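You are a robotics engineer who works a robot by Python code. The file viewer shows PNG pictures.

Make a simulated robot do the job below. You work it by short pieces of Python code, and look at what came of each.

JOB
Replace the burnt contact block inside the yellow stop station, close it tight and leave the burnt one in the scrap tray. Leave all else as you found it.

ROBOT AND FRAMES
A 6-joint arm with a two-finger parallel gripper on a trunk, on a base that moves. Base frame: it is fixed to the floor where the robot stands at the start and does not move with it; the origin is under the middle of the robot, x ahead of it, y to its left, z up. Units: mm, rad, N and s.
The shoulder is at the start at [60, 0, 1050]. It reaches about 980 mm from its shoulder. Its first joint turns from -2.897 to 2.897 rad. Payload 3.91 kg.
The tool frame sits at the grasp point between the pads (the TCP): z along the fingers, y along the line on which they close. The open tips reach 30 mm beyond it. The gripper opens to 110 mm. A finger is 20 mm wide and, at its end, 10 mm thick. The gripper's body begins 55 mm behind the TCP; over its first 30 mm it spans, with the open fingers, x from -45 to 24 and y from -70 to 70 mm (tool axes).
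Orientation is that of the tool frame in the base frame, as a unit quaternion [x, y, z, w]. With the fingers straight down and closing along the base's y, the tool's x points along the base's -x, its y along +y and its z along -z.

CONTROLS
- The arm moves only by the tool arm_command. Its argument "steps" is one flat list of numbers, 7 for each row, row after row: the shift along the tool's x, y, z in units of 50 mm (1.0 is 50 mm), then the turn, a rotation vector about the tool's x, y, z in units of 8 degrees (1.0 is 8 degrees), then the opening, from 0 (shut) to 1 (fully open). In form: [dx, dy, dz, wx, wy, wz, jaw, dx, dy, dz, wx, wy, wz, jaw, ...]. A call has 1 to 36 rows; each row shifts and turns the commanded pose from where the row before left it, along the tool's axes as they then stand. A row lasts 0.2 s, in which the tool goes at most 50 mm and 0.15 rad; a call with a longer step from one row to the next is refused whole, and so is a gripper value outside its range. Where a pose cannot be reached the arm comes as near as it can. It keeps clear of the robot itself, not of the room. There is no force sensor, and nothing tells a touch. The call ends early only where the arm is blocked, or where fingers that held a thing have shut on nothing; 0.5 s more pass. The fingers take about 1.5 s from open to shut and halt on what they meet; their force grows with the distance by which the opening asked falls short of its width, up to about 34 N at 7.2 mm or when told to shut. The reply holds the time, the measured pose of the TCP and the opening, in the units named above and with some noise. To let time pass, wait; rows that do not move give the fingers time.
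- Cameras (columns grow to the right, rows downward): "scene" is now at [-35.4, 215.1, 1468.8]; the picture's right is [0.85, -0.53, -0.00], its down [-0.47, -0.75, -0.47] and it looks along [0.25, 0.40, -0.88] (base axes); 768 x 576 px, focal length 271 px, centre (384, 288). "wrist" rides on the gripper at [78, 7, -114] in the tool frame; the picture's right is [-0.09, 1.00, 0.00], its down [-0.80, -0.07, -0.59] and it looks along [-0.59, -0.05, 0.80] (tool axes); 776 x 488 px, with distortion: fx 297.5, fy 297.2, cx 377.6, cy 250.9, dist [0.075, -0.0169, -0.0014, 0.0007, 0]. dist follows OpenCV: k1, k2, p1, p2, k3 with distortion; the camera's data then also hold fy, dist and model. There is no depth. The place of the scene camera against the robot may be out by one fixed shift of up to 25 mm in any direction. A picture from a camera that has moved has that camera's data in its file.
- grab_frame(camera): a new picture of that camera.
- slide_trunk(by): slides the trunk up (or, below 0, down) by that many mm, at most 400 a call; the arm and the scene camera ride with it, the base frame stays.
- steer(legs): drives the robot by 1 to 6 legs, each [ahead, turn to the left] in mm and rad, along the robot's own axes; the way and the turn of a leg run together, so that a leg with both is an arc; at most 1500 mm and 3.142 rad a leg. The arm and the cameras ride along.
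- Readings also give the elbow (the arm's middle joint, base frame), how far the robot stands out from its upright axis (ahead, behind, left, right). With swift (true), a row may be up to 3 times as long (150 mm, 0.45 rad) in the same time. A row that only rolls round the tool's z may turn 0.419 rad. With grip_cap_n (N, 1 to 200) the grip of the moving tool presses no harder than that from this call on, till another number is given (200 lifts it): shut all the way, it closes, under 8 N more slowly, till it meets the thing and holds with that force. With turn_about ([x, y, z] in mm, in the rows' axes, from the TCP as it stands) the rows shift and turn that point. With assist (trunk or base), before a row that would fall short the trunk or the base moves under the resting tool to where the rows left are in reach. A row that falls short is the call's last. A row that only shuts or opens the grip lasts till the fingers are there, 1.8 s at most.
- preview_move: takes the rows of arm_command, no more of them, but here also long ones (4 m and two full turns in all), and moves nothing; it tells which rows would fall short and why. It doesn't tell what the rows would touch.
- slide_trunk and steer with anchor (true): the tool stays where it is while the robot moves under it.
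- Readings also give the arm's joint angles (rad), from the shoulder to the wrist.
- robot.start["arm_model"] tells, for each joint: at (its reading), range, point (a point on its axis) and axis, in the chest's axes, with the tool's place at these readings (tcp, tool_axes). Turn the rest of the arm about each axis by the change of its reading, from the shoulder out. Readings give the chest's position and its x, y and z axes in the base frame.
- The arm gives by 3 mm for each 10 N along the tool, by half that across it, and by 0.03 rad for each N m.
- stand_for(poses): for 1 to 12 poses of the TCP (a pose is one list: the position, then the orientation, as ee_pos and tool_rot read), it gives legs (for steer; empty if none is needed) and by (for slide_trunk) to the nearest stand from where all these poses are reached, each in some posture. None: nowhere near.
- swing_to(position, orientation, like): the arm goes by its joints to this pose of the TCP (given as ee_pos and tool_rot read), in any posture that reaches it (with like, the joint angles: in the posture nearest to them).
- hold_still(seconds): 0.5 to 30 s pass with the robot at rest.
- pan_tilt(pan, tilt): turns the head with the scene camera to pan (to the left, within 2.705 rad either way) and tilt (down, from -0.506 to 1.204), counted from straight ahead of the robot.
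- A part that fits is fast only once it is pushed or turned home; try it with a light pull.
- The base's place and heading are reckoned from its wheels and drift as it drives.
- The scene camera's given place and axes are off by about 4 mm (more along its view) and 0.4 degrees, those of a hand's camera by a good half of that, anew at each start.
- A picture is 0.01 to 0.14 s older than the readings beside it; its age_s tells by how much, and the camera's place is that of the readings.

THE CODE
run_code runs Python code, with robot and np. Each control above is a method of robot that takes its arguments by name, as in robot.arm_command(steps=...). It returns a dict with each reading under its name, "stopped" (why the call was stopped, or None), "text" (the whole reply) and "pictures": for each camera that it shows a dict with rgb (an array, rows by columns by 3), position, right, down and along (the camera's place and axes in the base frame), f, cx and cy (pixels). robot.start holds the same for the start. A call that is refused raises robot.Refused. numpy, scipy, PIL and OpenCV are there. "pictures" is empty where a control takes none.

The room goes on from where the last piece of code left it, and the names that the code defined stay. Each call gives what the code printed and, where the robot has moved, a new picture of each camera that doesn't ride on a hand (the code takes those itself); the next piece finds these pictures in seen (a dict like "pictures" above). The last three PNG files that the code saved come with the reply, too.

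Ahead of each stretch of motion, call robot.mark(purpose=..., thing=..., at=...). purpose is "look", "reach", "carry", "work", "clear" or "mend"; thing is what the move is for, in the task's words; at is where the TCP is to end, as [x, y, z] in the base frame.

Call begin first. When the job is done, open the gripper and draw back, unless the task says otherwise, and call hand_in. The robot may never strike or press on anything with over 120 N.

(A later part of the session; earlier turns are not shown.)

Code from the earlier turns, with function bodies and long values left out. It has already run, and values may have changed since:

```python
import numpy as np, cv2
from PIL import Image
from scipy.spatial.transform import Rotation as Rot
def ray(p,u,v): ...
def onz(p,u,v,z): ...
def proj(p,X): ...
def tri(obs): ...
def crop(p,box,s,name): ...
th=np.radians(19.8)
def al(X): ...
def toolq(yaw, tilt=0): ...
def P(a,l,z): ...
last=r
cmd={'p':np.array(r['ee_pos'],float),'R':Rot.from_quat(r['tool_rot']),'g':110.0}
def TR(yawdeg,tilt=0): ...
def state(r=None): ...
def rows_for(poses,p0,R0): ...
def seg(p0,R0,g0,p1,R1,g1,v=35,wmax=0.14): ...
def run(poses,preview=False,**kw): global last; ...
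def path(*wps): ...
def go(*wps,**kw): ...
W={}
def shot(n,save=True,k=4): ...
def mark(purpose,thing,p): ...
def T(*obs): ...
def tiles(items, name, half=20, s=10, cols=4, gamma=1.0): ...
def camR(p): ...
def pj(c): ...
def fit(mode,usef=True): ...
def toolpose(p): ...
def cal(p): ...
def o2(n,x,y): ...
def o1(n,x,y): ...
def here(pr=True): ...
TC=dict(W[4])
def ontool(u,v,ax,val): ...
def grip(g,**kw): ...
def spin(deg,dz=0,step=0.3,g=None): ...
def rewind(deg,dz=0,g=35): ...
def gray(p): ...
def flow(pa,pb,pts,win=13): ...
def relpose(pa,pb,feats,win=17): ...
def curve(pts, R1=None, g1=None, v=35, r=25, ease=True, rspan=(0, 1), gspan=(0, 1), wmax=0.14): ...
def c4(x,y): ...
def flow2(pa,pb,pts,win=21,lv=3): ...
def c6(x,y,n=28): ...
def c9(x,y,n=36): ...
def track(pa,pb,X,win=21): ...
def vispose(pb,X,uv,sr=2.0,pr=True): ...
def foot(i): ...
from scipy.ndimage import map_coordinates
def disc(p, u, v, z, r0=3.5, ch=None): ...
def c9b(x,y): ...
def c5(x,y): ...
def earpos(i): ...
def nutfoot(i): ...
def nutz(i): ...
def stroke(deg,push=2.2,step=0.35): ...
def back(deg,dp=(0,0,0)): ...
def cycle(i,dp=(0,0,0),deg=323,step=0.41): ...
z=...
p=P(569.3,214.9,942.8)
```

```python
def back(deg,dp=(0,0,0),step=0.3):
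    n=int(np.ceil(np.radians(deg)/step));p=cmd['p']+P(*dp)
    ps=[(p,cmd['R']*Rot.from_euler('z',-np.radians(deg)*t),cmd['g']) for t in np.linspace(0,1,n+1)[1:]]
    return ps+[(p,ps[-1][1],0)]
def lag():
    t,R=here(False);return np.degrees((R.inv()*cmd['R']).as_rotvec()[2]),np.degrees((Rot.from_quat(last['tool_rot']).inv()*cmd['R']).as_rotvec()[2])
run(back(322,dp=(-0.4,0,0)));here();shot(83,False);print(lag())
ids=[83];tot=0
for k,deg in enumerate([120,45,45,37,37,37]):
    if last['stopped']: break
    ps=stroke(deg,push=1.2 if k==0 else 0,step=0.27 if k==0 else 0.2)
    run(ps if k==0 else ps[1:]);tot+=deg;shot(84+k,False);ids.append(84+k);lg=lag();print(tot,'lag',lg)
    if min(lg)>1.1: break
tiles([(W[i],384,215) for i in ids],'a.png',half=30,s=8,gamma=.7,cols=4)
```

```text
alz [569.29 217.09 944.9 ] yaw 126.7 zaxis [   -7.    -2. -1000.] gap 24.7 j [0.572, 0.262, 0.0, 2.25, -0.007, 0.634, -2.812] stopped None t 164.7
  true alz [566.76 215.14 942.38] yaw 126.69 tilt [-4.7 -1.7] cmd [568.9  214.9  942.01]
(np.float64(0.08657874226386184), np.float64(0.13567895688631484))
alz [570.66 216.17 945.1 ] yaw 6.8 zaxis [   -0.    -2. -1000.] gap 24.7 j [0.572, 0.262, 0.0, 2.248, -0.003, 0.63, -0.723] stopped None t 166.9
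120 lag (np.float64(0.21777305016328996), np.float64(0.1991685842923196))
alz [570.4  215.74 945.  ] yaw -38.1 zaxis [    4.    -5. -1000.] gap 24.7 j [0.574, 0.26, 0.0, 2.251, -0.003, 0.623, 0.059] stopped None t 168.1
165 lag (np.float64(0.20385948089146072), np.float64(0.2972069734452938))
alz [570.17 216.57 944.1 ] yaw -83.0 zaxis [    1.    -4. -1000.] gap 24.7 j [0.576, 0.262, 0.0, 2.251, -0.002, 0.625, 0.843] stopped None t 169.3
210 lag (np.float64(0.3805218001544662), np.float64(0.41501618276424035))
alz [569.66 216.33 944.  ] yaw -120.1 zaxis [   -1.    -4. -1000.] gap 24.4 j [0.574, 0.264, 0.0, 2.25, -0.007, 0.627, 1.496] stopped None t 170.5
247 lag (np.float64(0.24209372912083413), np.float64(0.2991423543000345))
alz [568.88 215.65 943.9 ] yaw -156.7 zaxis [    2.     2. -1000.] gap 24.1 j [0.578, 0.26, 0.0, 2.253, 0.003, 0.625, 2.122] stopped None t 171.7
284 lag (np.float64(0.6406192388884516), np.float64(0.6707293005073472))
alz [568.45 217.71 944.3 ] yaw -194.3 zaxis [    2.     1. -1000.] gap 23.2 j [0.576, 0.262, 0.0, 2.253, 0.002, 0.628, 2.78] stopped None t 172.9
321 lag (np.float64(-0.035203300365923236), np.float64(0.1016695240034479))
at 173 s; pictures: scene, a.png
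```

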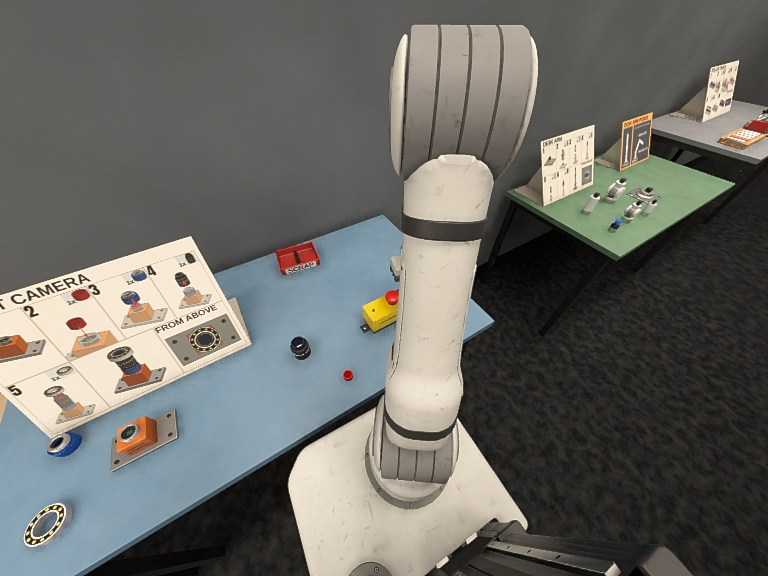

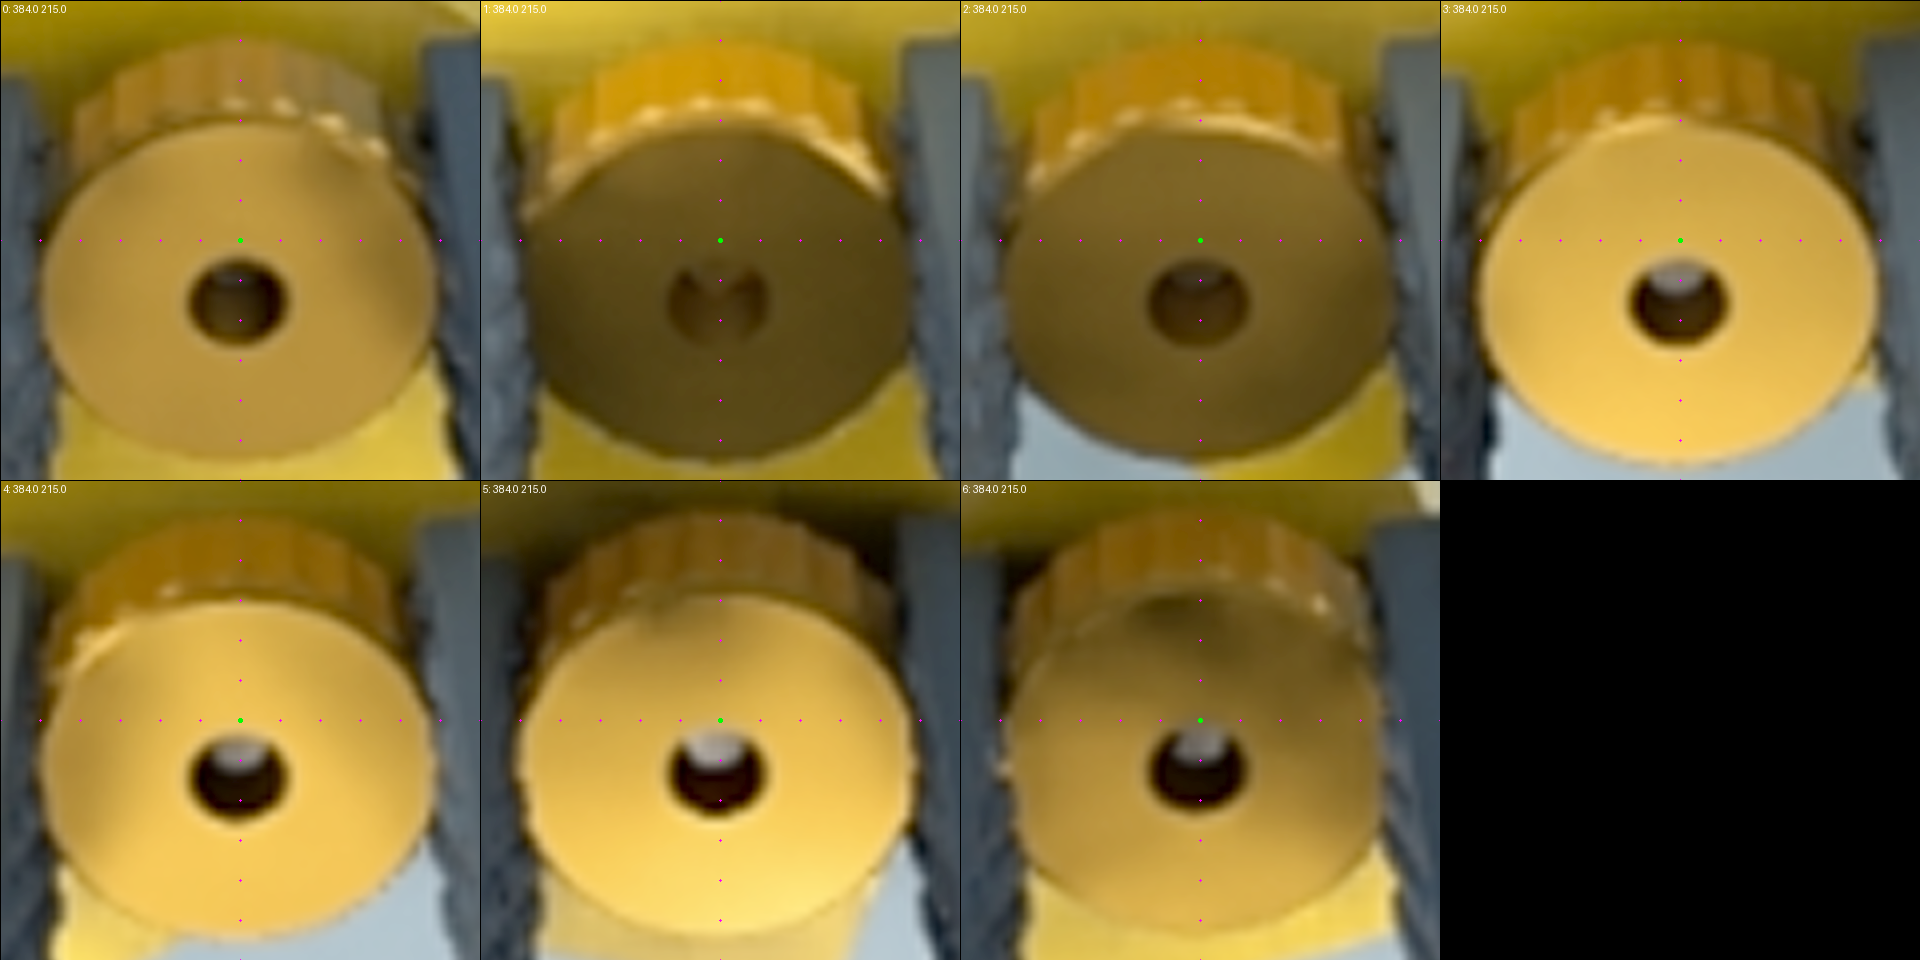

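```python
def knurl(i,uv):
    c=ontool(uv[0],uv[1],2,18.3);an=np.radians(np.linspace(-55,55,221));zs=np.linspace(1.5,7.5,30)
    X=np.stack([c[0]+13.2*np.cos(an)[None]+0*zs[:,None],c[1]+13.2*np.sin(an)[None]+0*zs[:,None],c[2]+zs[:,None]+0*an[None]],-1)
    q=proj(TC,X.reshape(-1,3));im=W[i]['rgb'].astype(float).sum(2)
    v=map_coordinates(im,[q[:,1],q[:,0]],order=3).reshape(30,-1)
    from scipy.ndimage import gaussian_filter1d as gf
    v=v/gf(v.mean(0),20)[None]-1;s=v.mean(0)*np.hanning(221)
    ns=np.arange(16,36);amp=[abs((s*np.exp(-1j*n*an)).sum()) for n in ns]
    M=toolpose(W[i])[1].as_matrix();yaw=np.degrees(np.arctan2(-M[1,0],-M[0,0])-th)
    return v,ns[np.argmax(amp)],s,an,yaw
ims=[]
for i,uv in [(83,(383.7,222.6)),(84,(383.7,222.8)),(85,(383.7,222.8)),(86,(383.8,222.8)),(87,(383.7,222.1)),(88,(383.6,221.6)),(89,(383.6,221.3)),(6,(383.6,221.0))]:
    v,n,s,an,yaw=knurl(i,uv);ims.append(v)
    ph=np.degrees(-np.angle((s*np.exp(-24j*an)).sum()))/24
    print(i,'n',n,'yaw %.1f'%yaw,'phase in hand %.1f'%(ph%15),'phase in room %.1f'%((yaw-ph)%15))
Image.fromarray(np.clip(128+np.vstack(ims)*900,0,255).astype(np.uint8)).resize((1105,960)).save('b.png')
tiles([(W[6],383.6,221.0),(W[89],383.6,221.3)],'a.png',half=10,s=25,gamma=.7)
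print(nutz(89))
```

```text
83 n 25 yaw 126.7 phase in hand 3.5 phase in room 3.2
84 n 25 yaw 6.8 phase in hand 0.4 phase in room 6.4
85 n 25 yaw -38.2 phase in hand 0.0 phase in room 6.8
86 n 25 yaw -83.0 phase in hand 12.9 phase in room 9.1
87 n 24 yaw -120.2 phase in hand 1.3 phase in room 13.5
88 n 20 yaw -156.8 phase in hand 1.6 phase in room 6.6
89 n 24 yaw -194.4 phase in hand 12.2 phase in room 3.3
6 n 24 yaw -195.9 phase in hand 0.4 phase in room 13.7
89 nut z 924.7 res 0.50 cost 609 [383.78 221.48]
924.7000000000015
at 173 s; pictures: b.png, a.png
```

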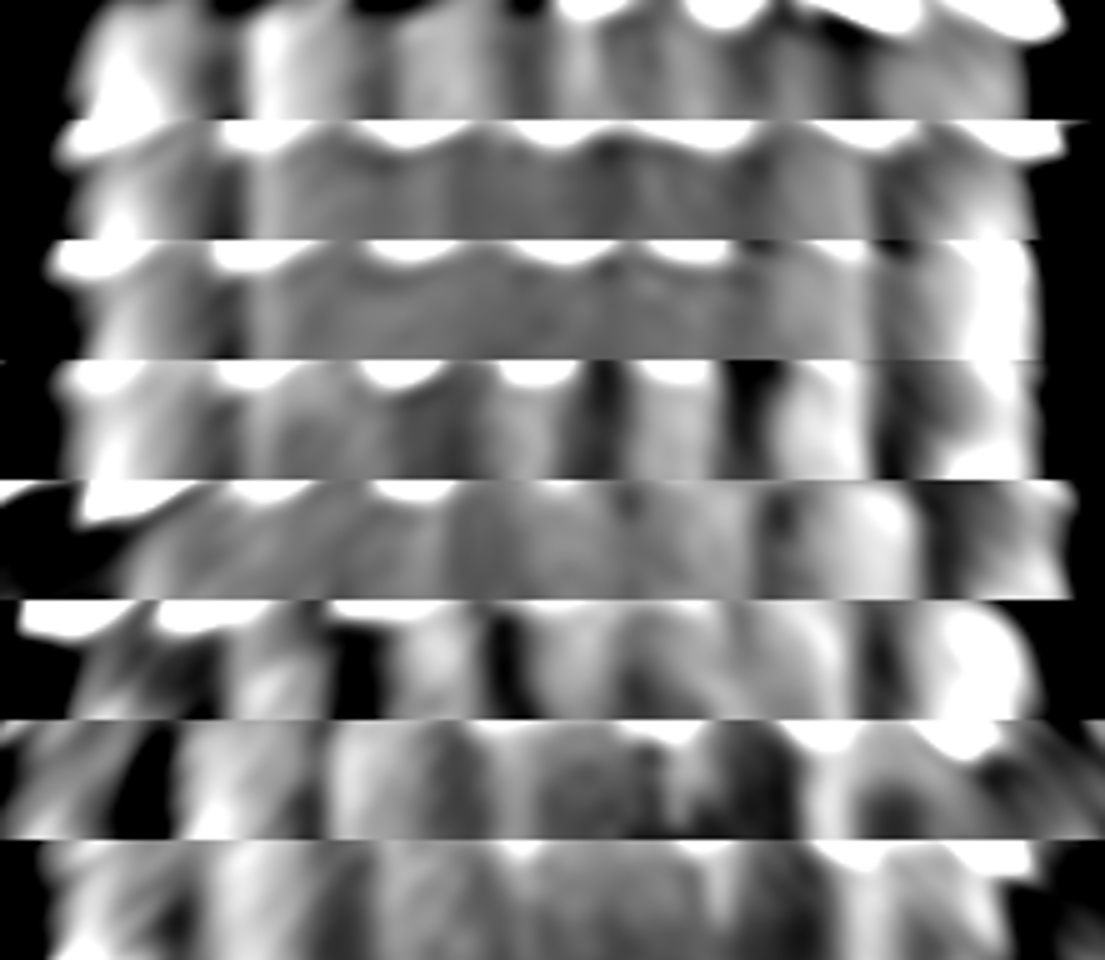

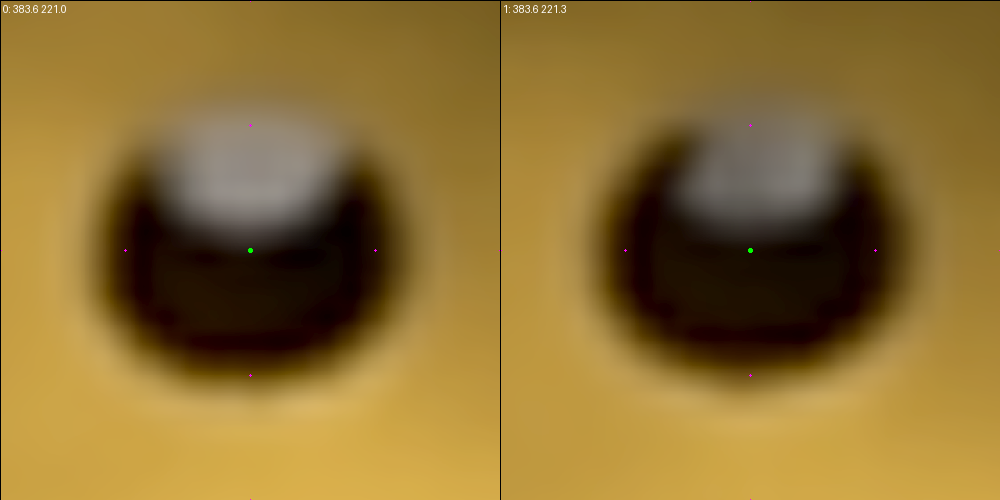

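```python
run([(cmd['p']+[0,0,0.5],cmd['R'],33)]);shot(90,False);nutz(90)
run(back(52));here();shot(91,False);print(lag())
ps=stroke(52,push=0,step=0.12)[1:];run(ps);shot(92,False);print(lag())
run([(cmd['p'],cmd['R'],36)]);shot(93,False);nutz(93)
ims=[]
for i in (5,90,93):
    uv=np.array([380.5,222])+flow(W[5],W[i],[(380.5,222)],21)[0]
    v,n,s,an,yaw=knurl(i,uv);ims.append(v);ph=np.degrees(-np.angle((s*np.exp(-24j*an)).sum()))/24
    print(i,'n',n,'yaw %.1f'%yaw,'phase in hand %.1f'%(ph%15),'phase in room %.1f'%((yaw-ph)%15))
Image.fromarray(np.clip(128+np.vstack(ims)*900,0,255).astype(np.uint8)).resize((1105,450)).save('b.png')
tiles([(W[i],383,215) for i in (5,90,93)],'a.png',half=32,s=9,gamma=.7)
```

```text
alz [568.51 217.59 944.3 ] yaw -194.4 zaxis [    2.     1. -1000.] gap 33.1 j [0.576, 0.26, 0.0, 2.253, 0.002, 0.628, 2.782] stopped None t 173.6
90 nut z 924.5 res 0.07 cost 42 [383.5  221.53]
alz [569.12 216.31 944.7 ] yaw -142.3 zaxis [    2.     0. -1000.] gap 24.1 j [0.576, 0.262, 0.0, 2.251, -0.002, 0.627, 1.878] stopped None t 175.5
  true alz [567.65 214.76 942.34] yaw -142.53 tilt [ 2.  -1.6] cmd [568.9  214.9  940.42]
(np.float64(-0.13029726384751672), np.float64(0.08607124460491414))
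alz [568.75 216.76 944.7 ] yaw -194.5 zaxis [   -2.     1. -1000.] gap 23.2 j [0.574, 0.262, 0.0, 2.251, 0.0, 0.63, 2.786] stopped None t 177.6
(np.float64(-0.002795026700871143), np.float64(-0.1272361549211989))
alz [568.75 216.76 944.7 ] yaw -194.5 zaxis [   -2.     1. -1000.] gap 36.5 j [0.574, 0.262, 0.0, 2.251, 0.0, 0.63, 2.787] stopped None t 178.2
93 nut z 924.5 res 0.18 cost 21 [383.66 222.62]
5 n 24 yaw -195.9 phase in hand 2.0 phase in room 12.1
90 n 24 yaw -194.5 phase in hand 12.0 phase in room 3.5
93 n 23 yaw -194.5 phase in hand 13.4 phase in room 2.2
at 178 s; pictures: scene, b.png, a.png
```

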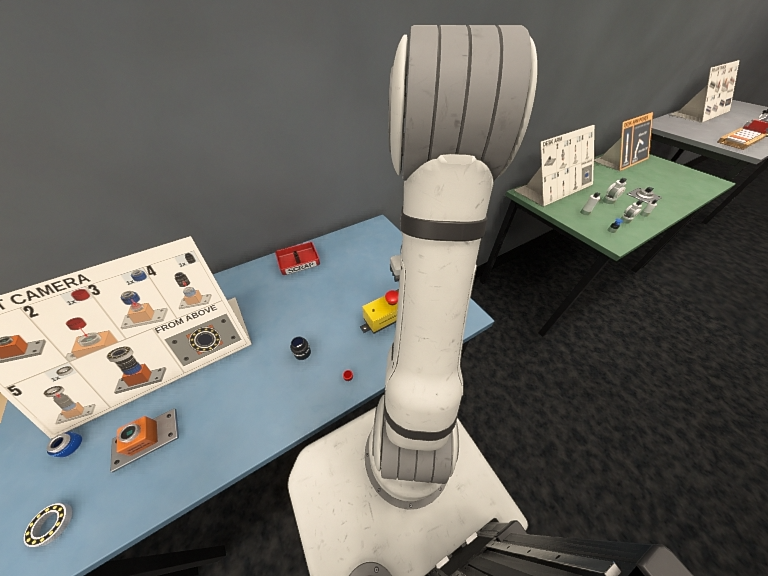

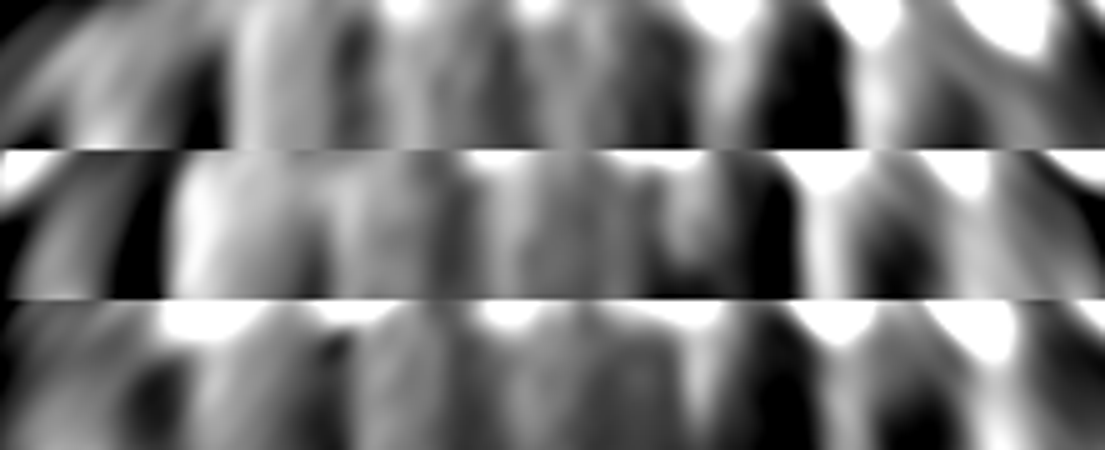

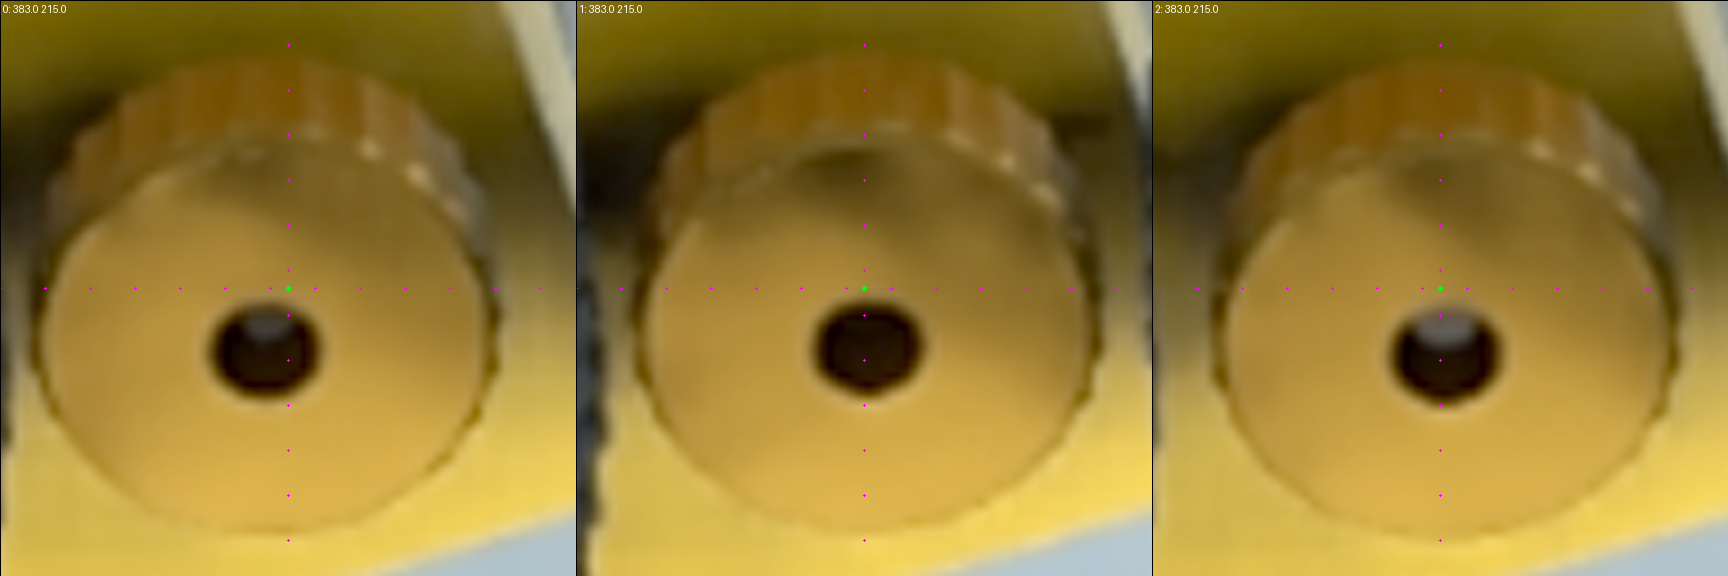

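```python
grip(0);print(lag());shot(94,False)
run(stroke(9,push=0,step=0.06)[1:]);print(lag());shot(95,False)
for i in (94,95):
    uv=np.array([380.5,222])+flow(W[5],W[i],[(380.5,222)],21)[0]
    v,n,s,an,yaw=knurl(i,uv);ph=np.degrees(-np.angle((s*np.exp(-24j*an)).sum()))/24
    print(i,'n',n,'yaw %.1f'%yaw,'phase in hand %.1f'%(ph%15),'phase in room %.1f'%((yaw-ph)%15))
tiles([(W[i],383,215) for i in (6,94,95)],'a.png',half=32,s=9,gamma=.7)
```

```text
alz [568.84 216.72 944.7 ] yaw -194.5 zaxis [   -4.     1. -1000.] gap 23.4 j [0.574, 0.262, 0.0, 2.251, 0.0, 0.63, 2.789] stopped None t 178.7
(np.float64(-0.13399259388068369), np.float64(-0.12723602770024678))
alz [568.78 216.85 944.8 ] yaw 157.3 zaxis [   -4.     1. -1000.] gap 23.5 j [0.574, 0.262, 0.0, 2.25, 0.0, 0.632, 2.93] stopped None t 180.0
(np.float64(0.6526984516044542), np.float64(0.7358066512035883))
94 n 24 yaw -194.5 phase in hand 13.3 phase in room 2.2
95 n 24 yaw 157.3 phase in hand 6.9 phase in room 0.4
at 180 s; pictures: scene, a.png
```

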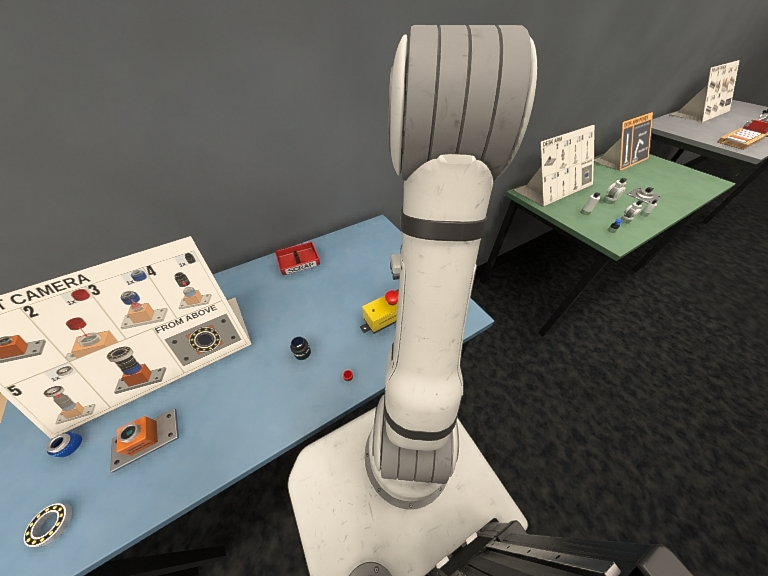

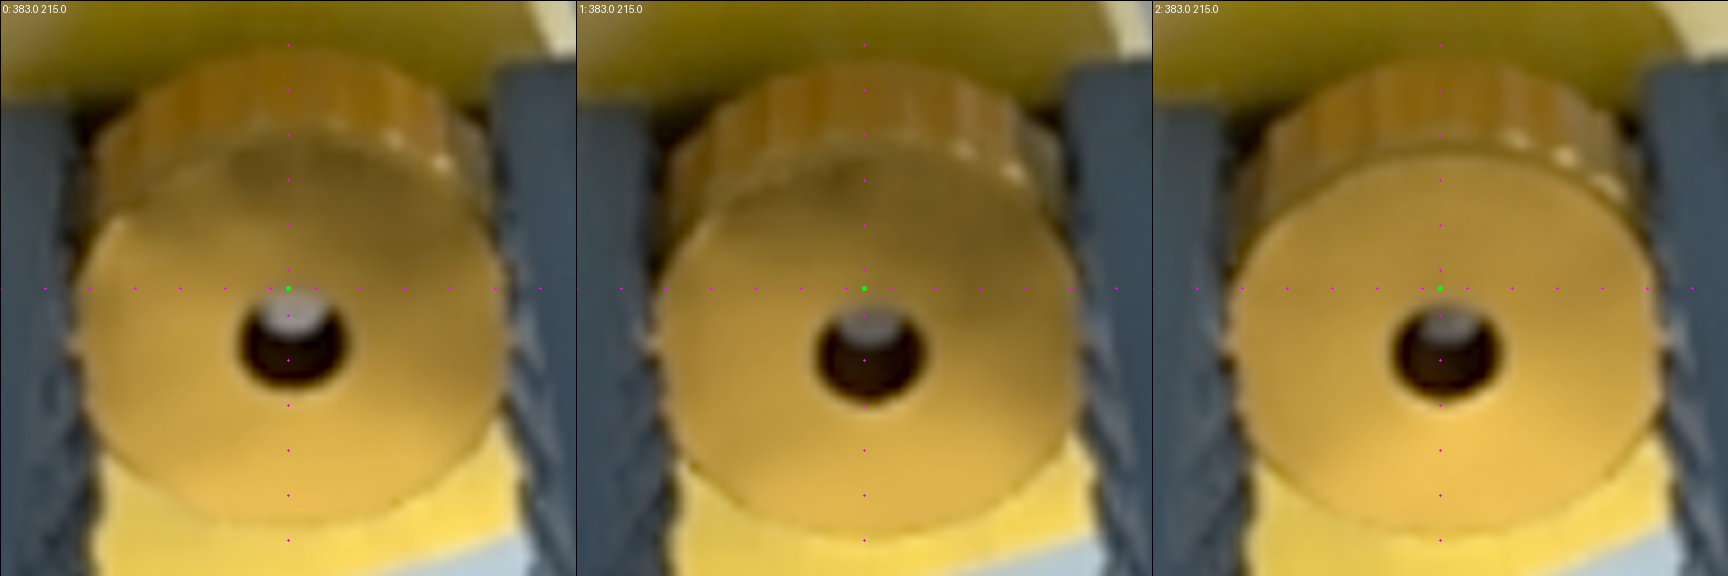

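```python
mark('clear','thumb nut',P(569,215,1030))
grip(37)
run(curve([P(569,215,1030)],R1=TR(-185),g1=80,v=30,gspan=(0.5,1),rspan=(0.35,1)));here();shot(96)
Sf=robot.grab_frame(camera='scene')['pictures']['scene']
crop(Sf,(0,220,520,560),3,'b.png')
```

```text
alz [568.94 216.69 945.3 ] yaw 156.3 zaxis [   -2.     1. -1000.] gap 37.6 j [0.574, 0.262, 0.0, 2.25, 0.0, 0.635, 2.948] stopped None t 181.2
alz [ 567.87  217.28 1032.2 ] yaw -184.7 zaxis [    2.    -0. -1000.] gap 80.0 j [0.574, 0.096, 0.0, 2.164, 0.0, 0.876, 2.618] stopped None t 182.5
  true alz [ 565.13  215.55 1033.06] yaw -184.81 tilt [ 3.8 -3.9] cmd [ 569.  215. 1030.]
at 182 s; pictures: scene, w96.png, b.png
```

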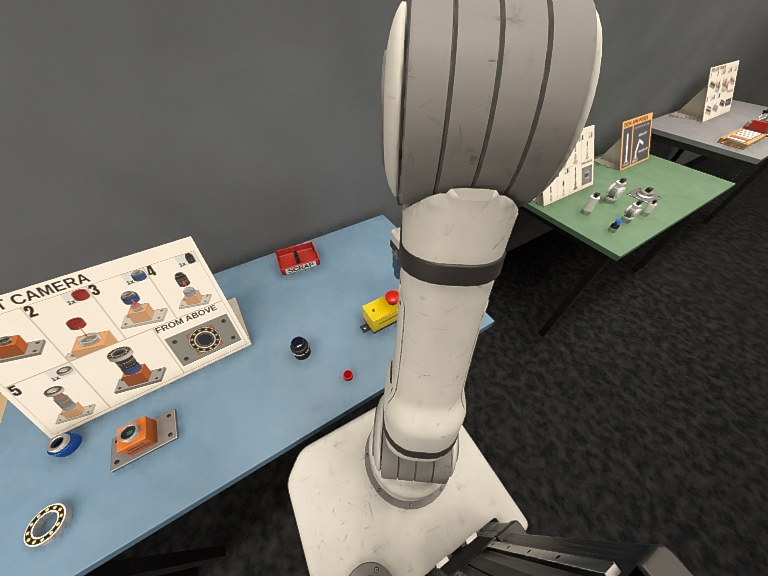

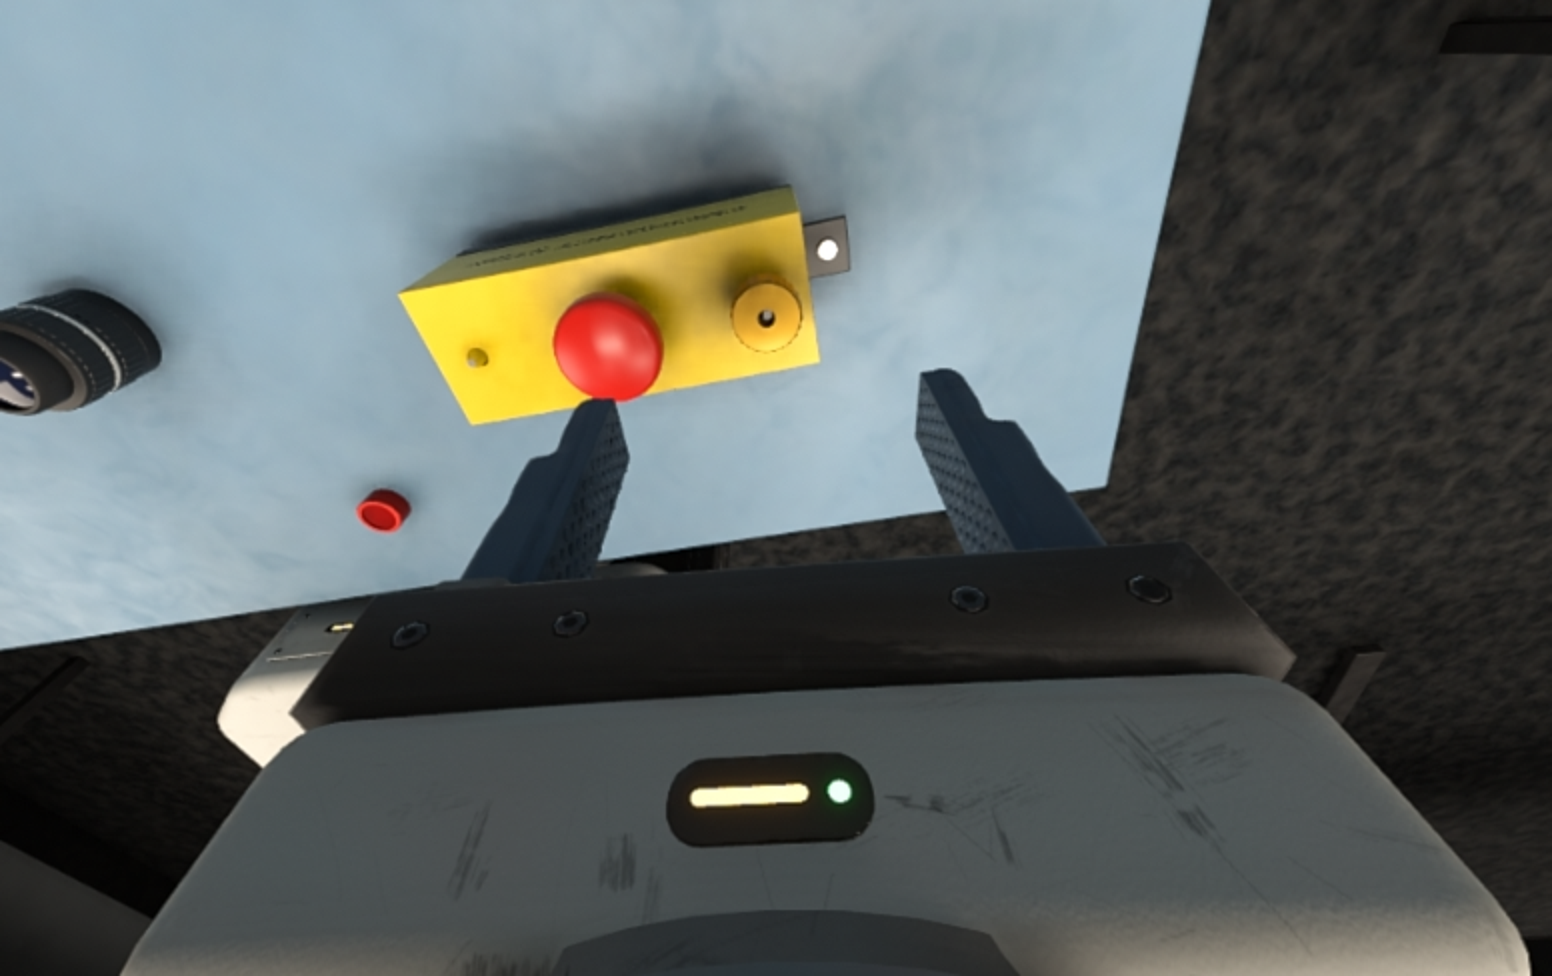

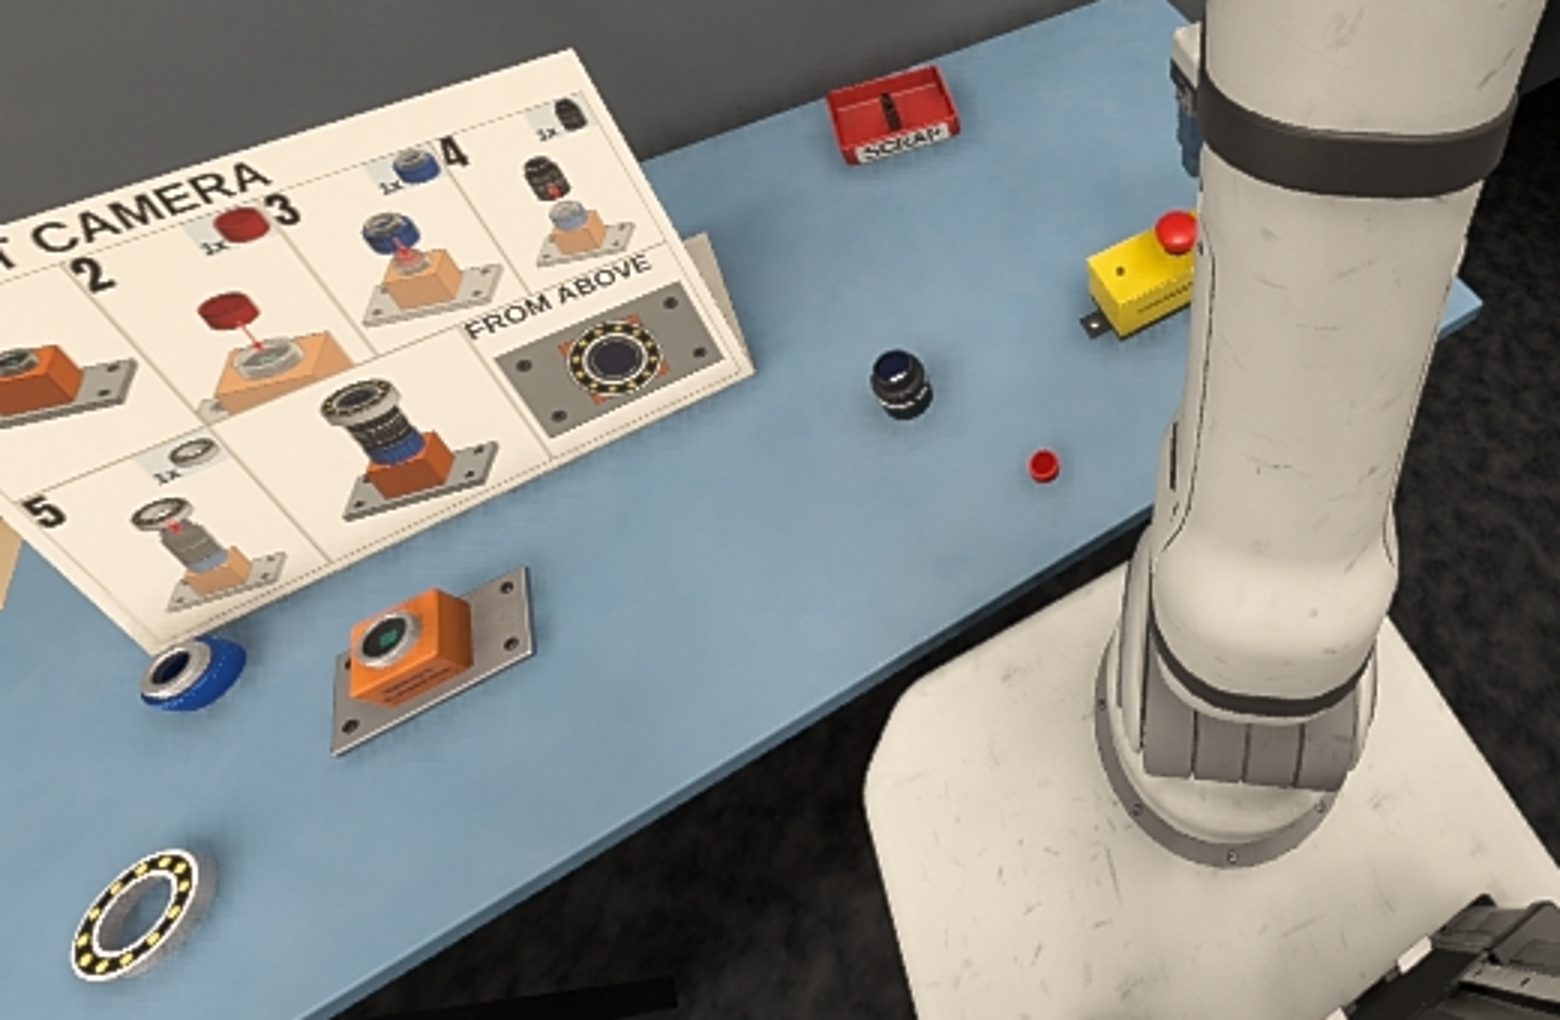

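Request:
hand_in()

```text
Handed in.
```

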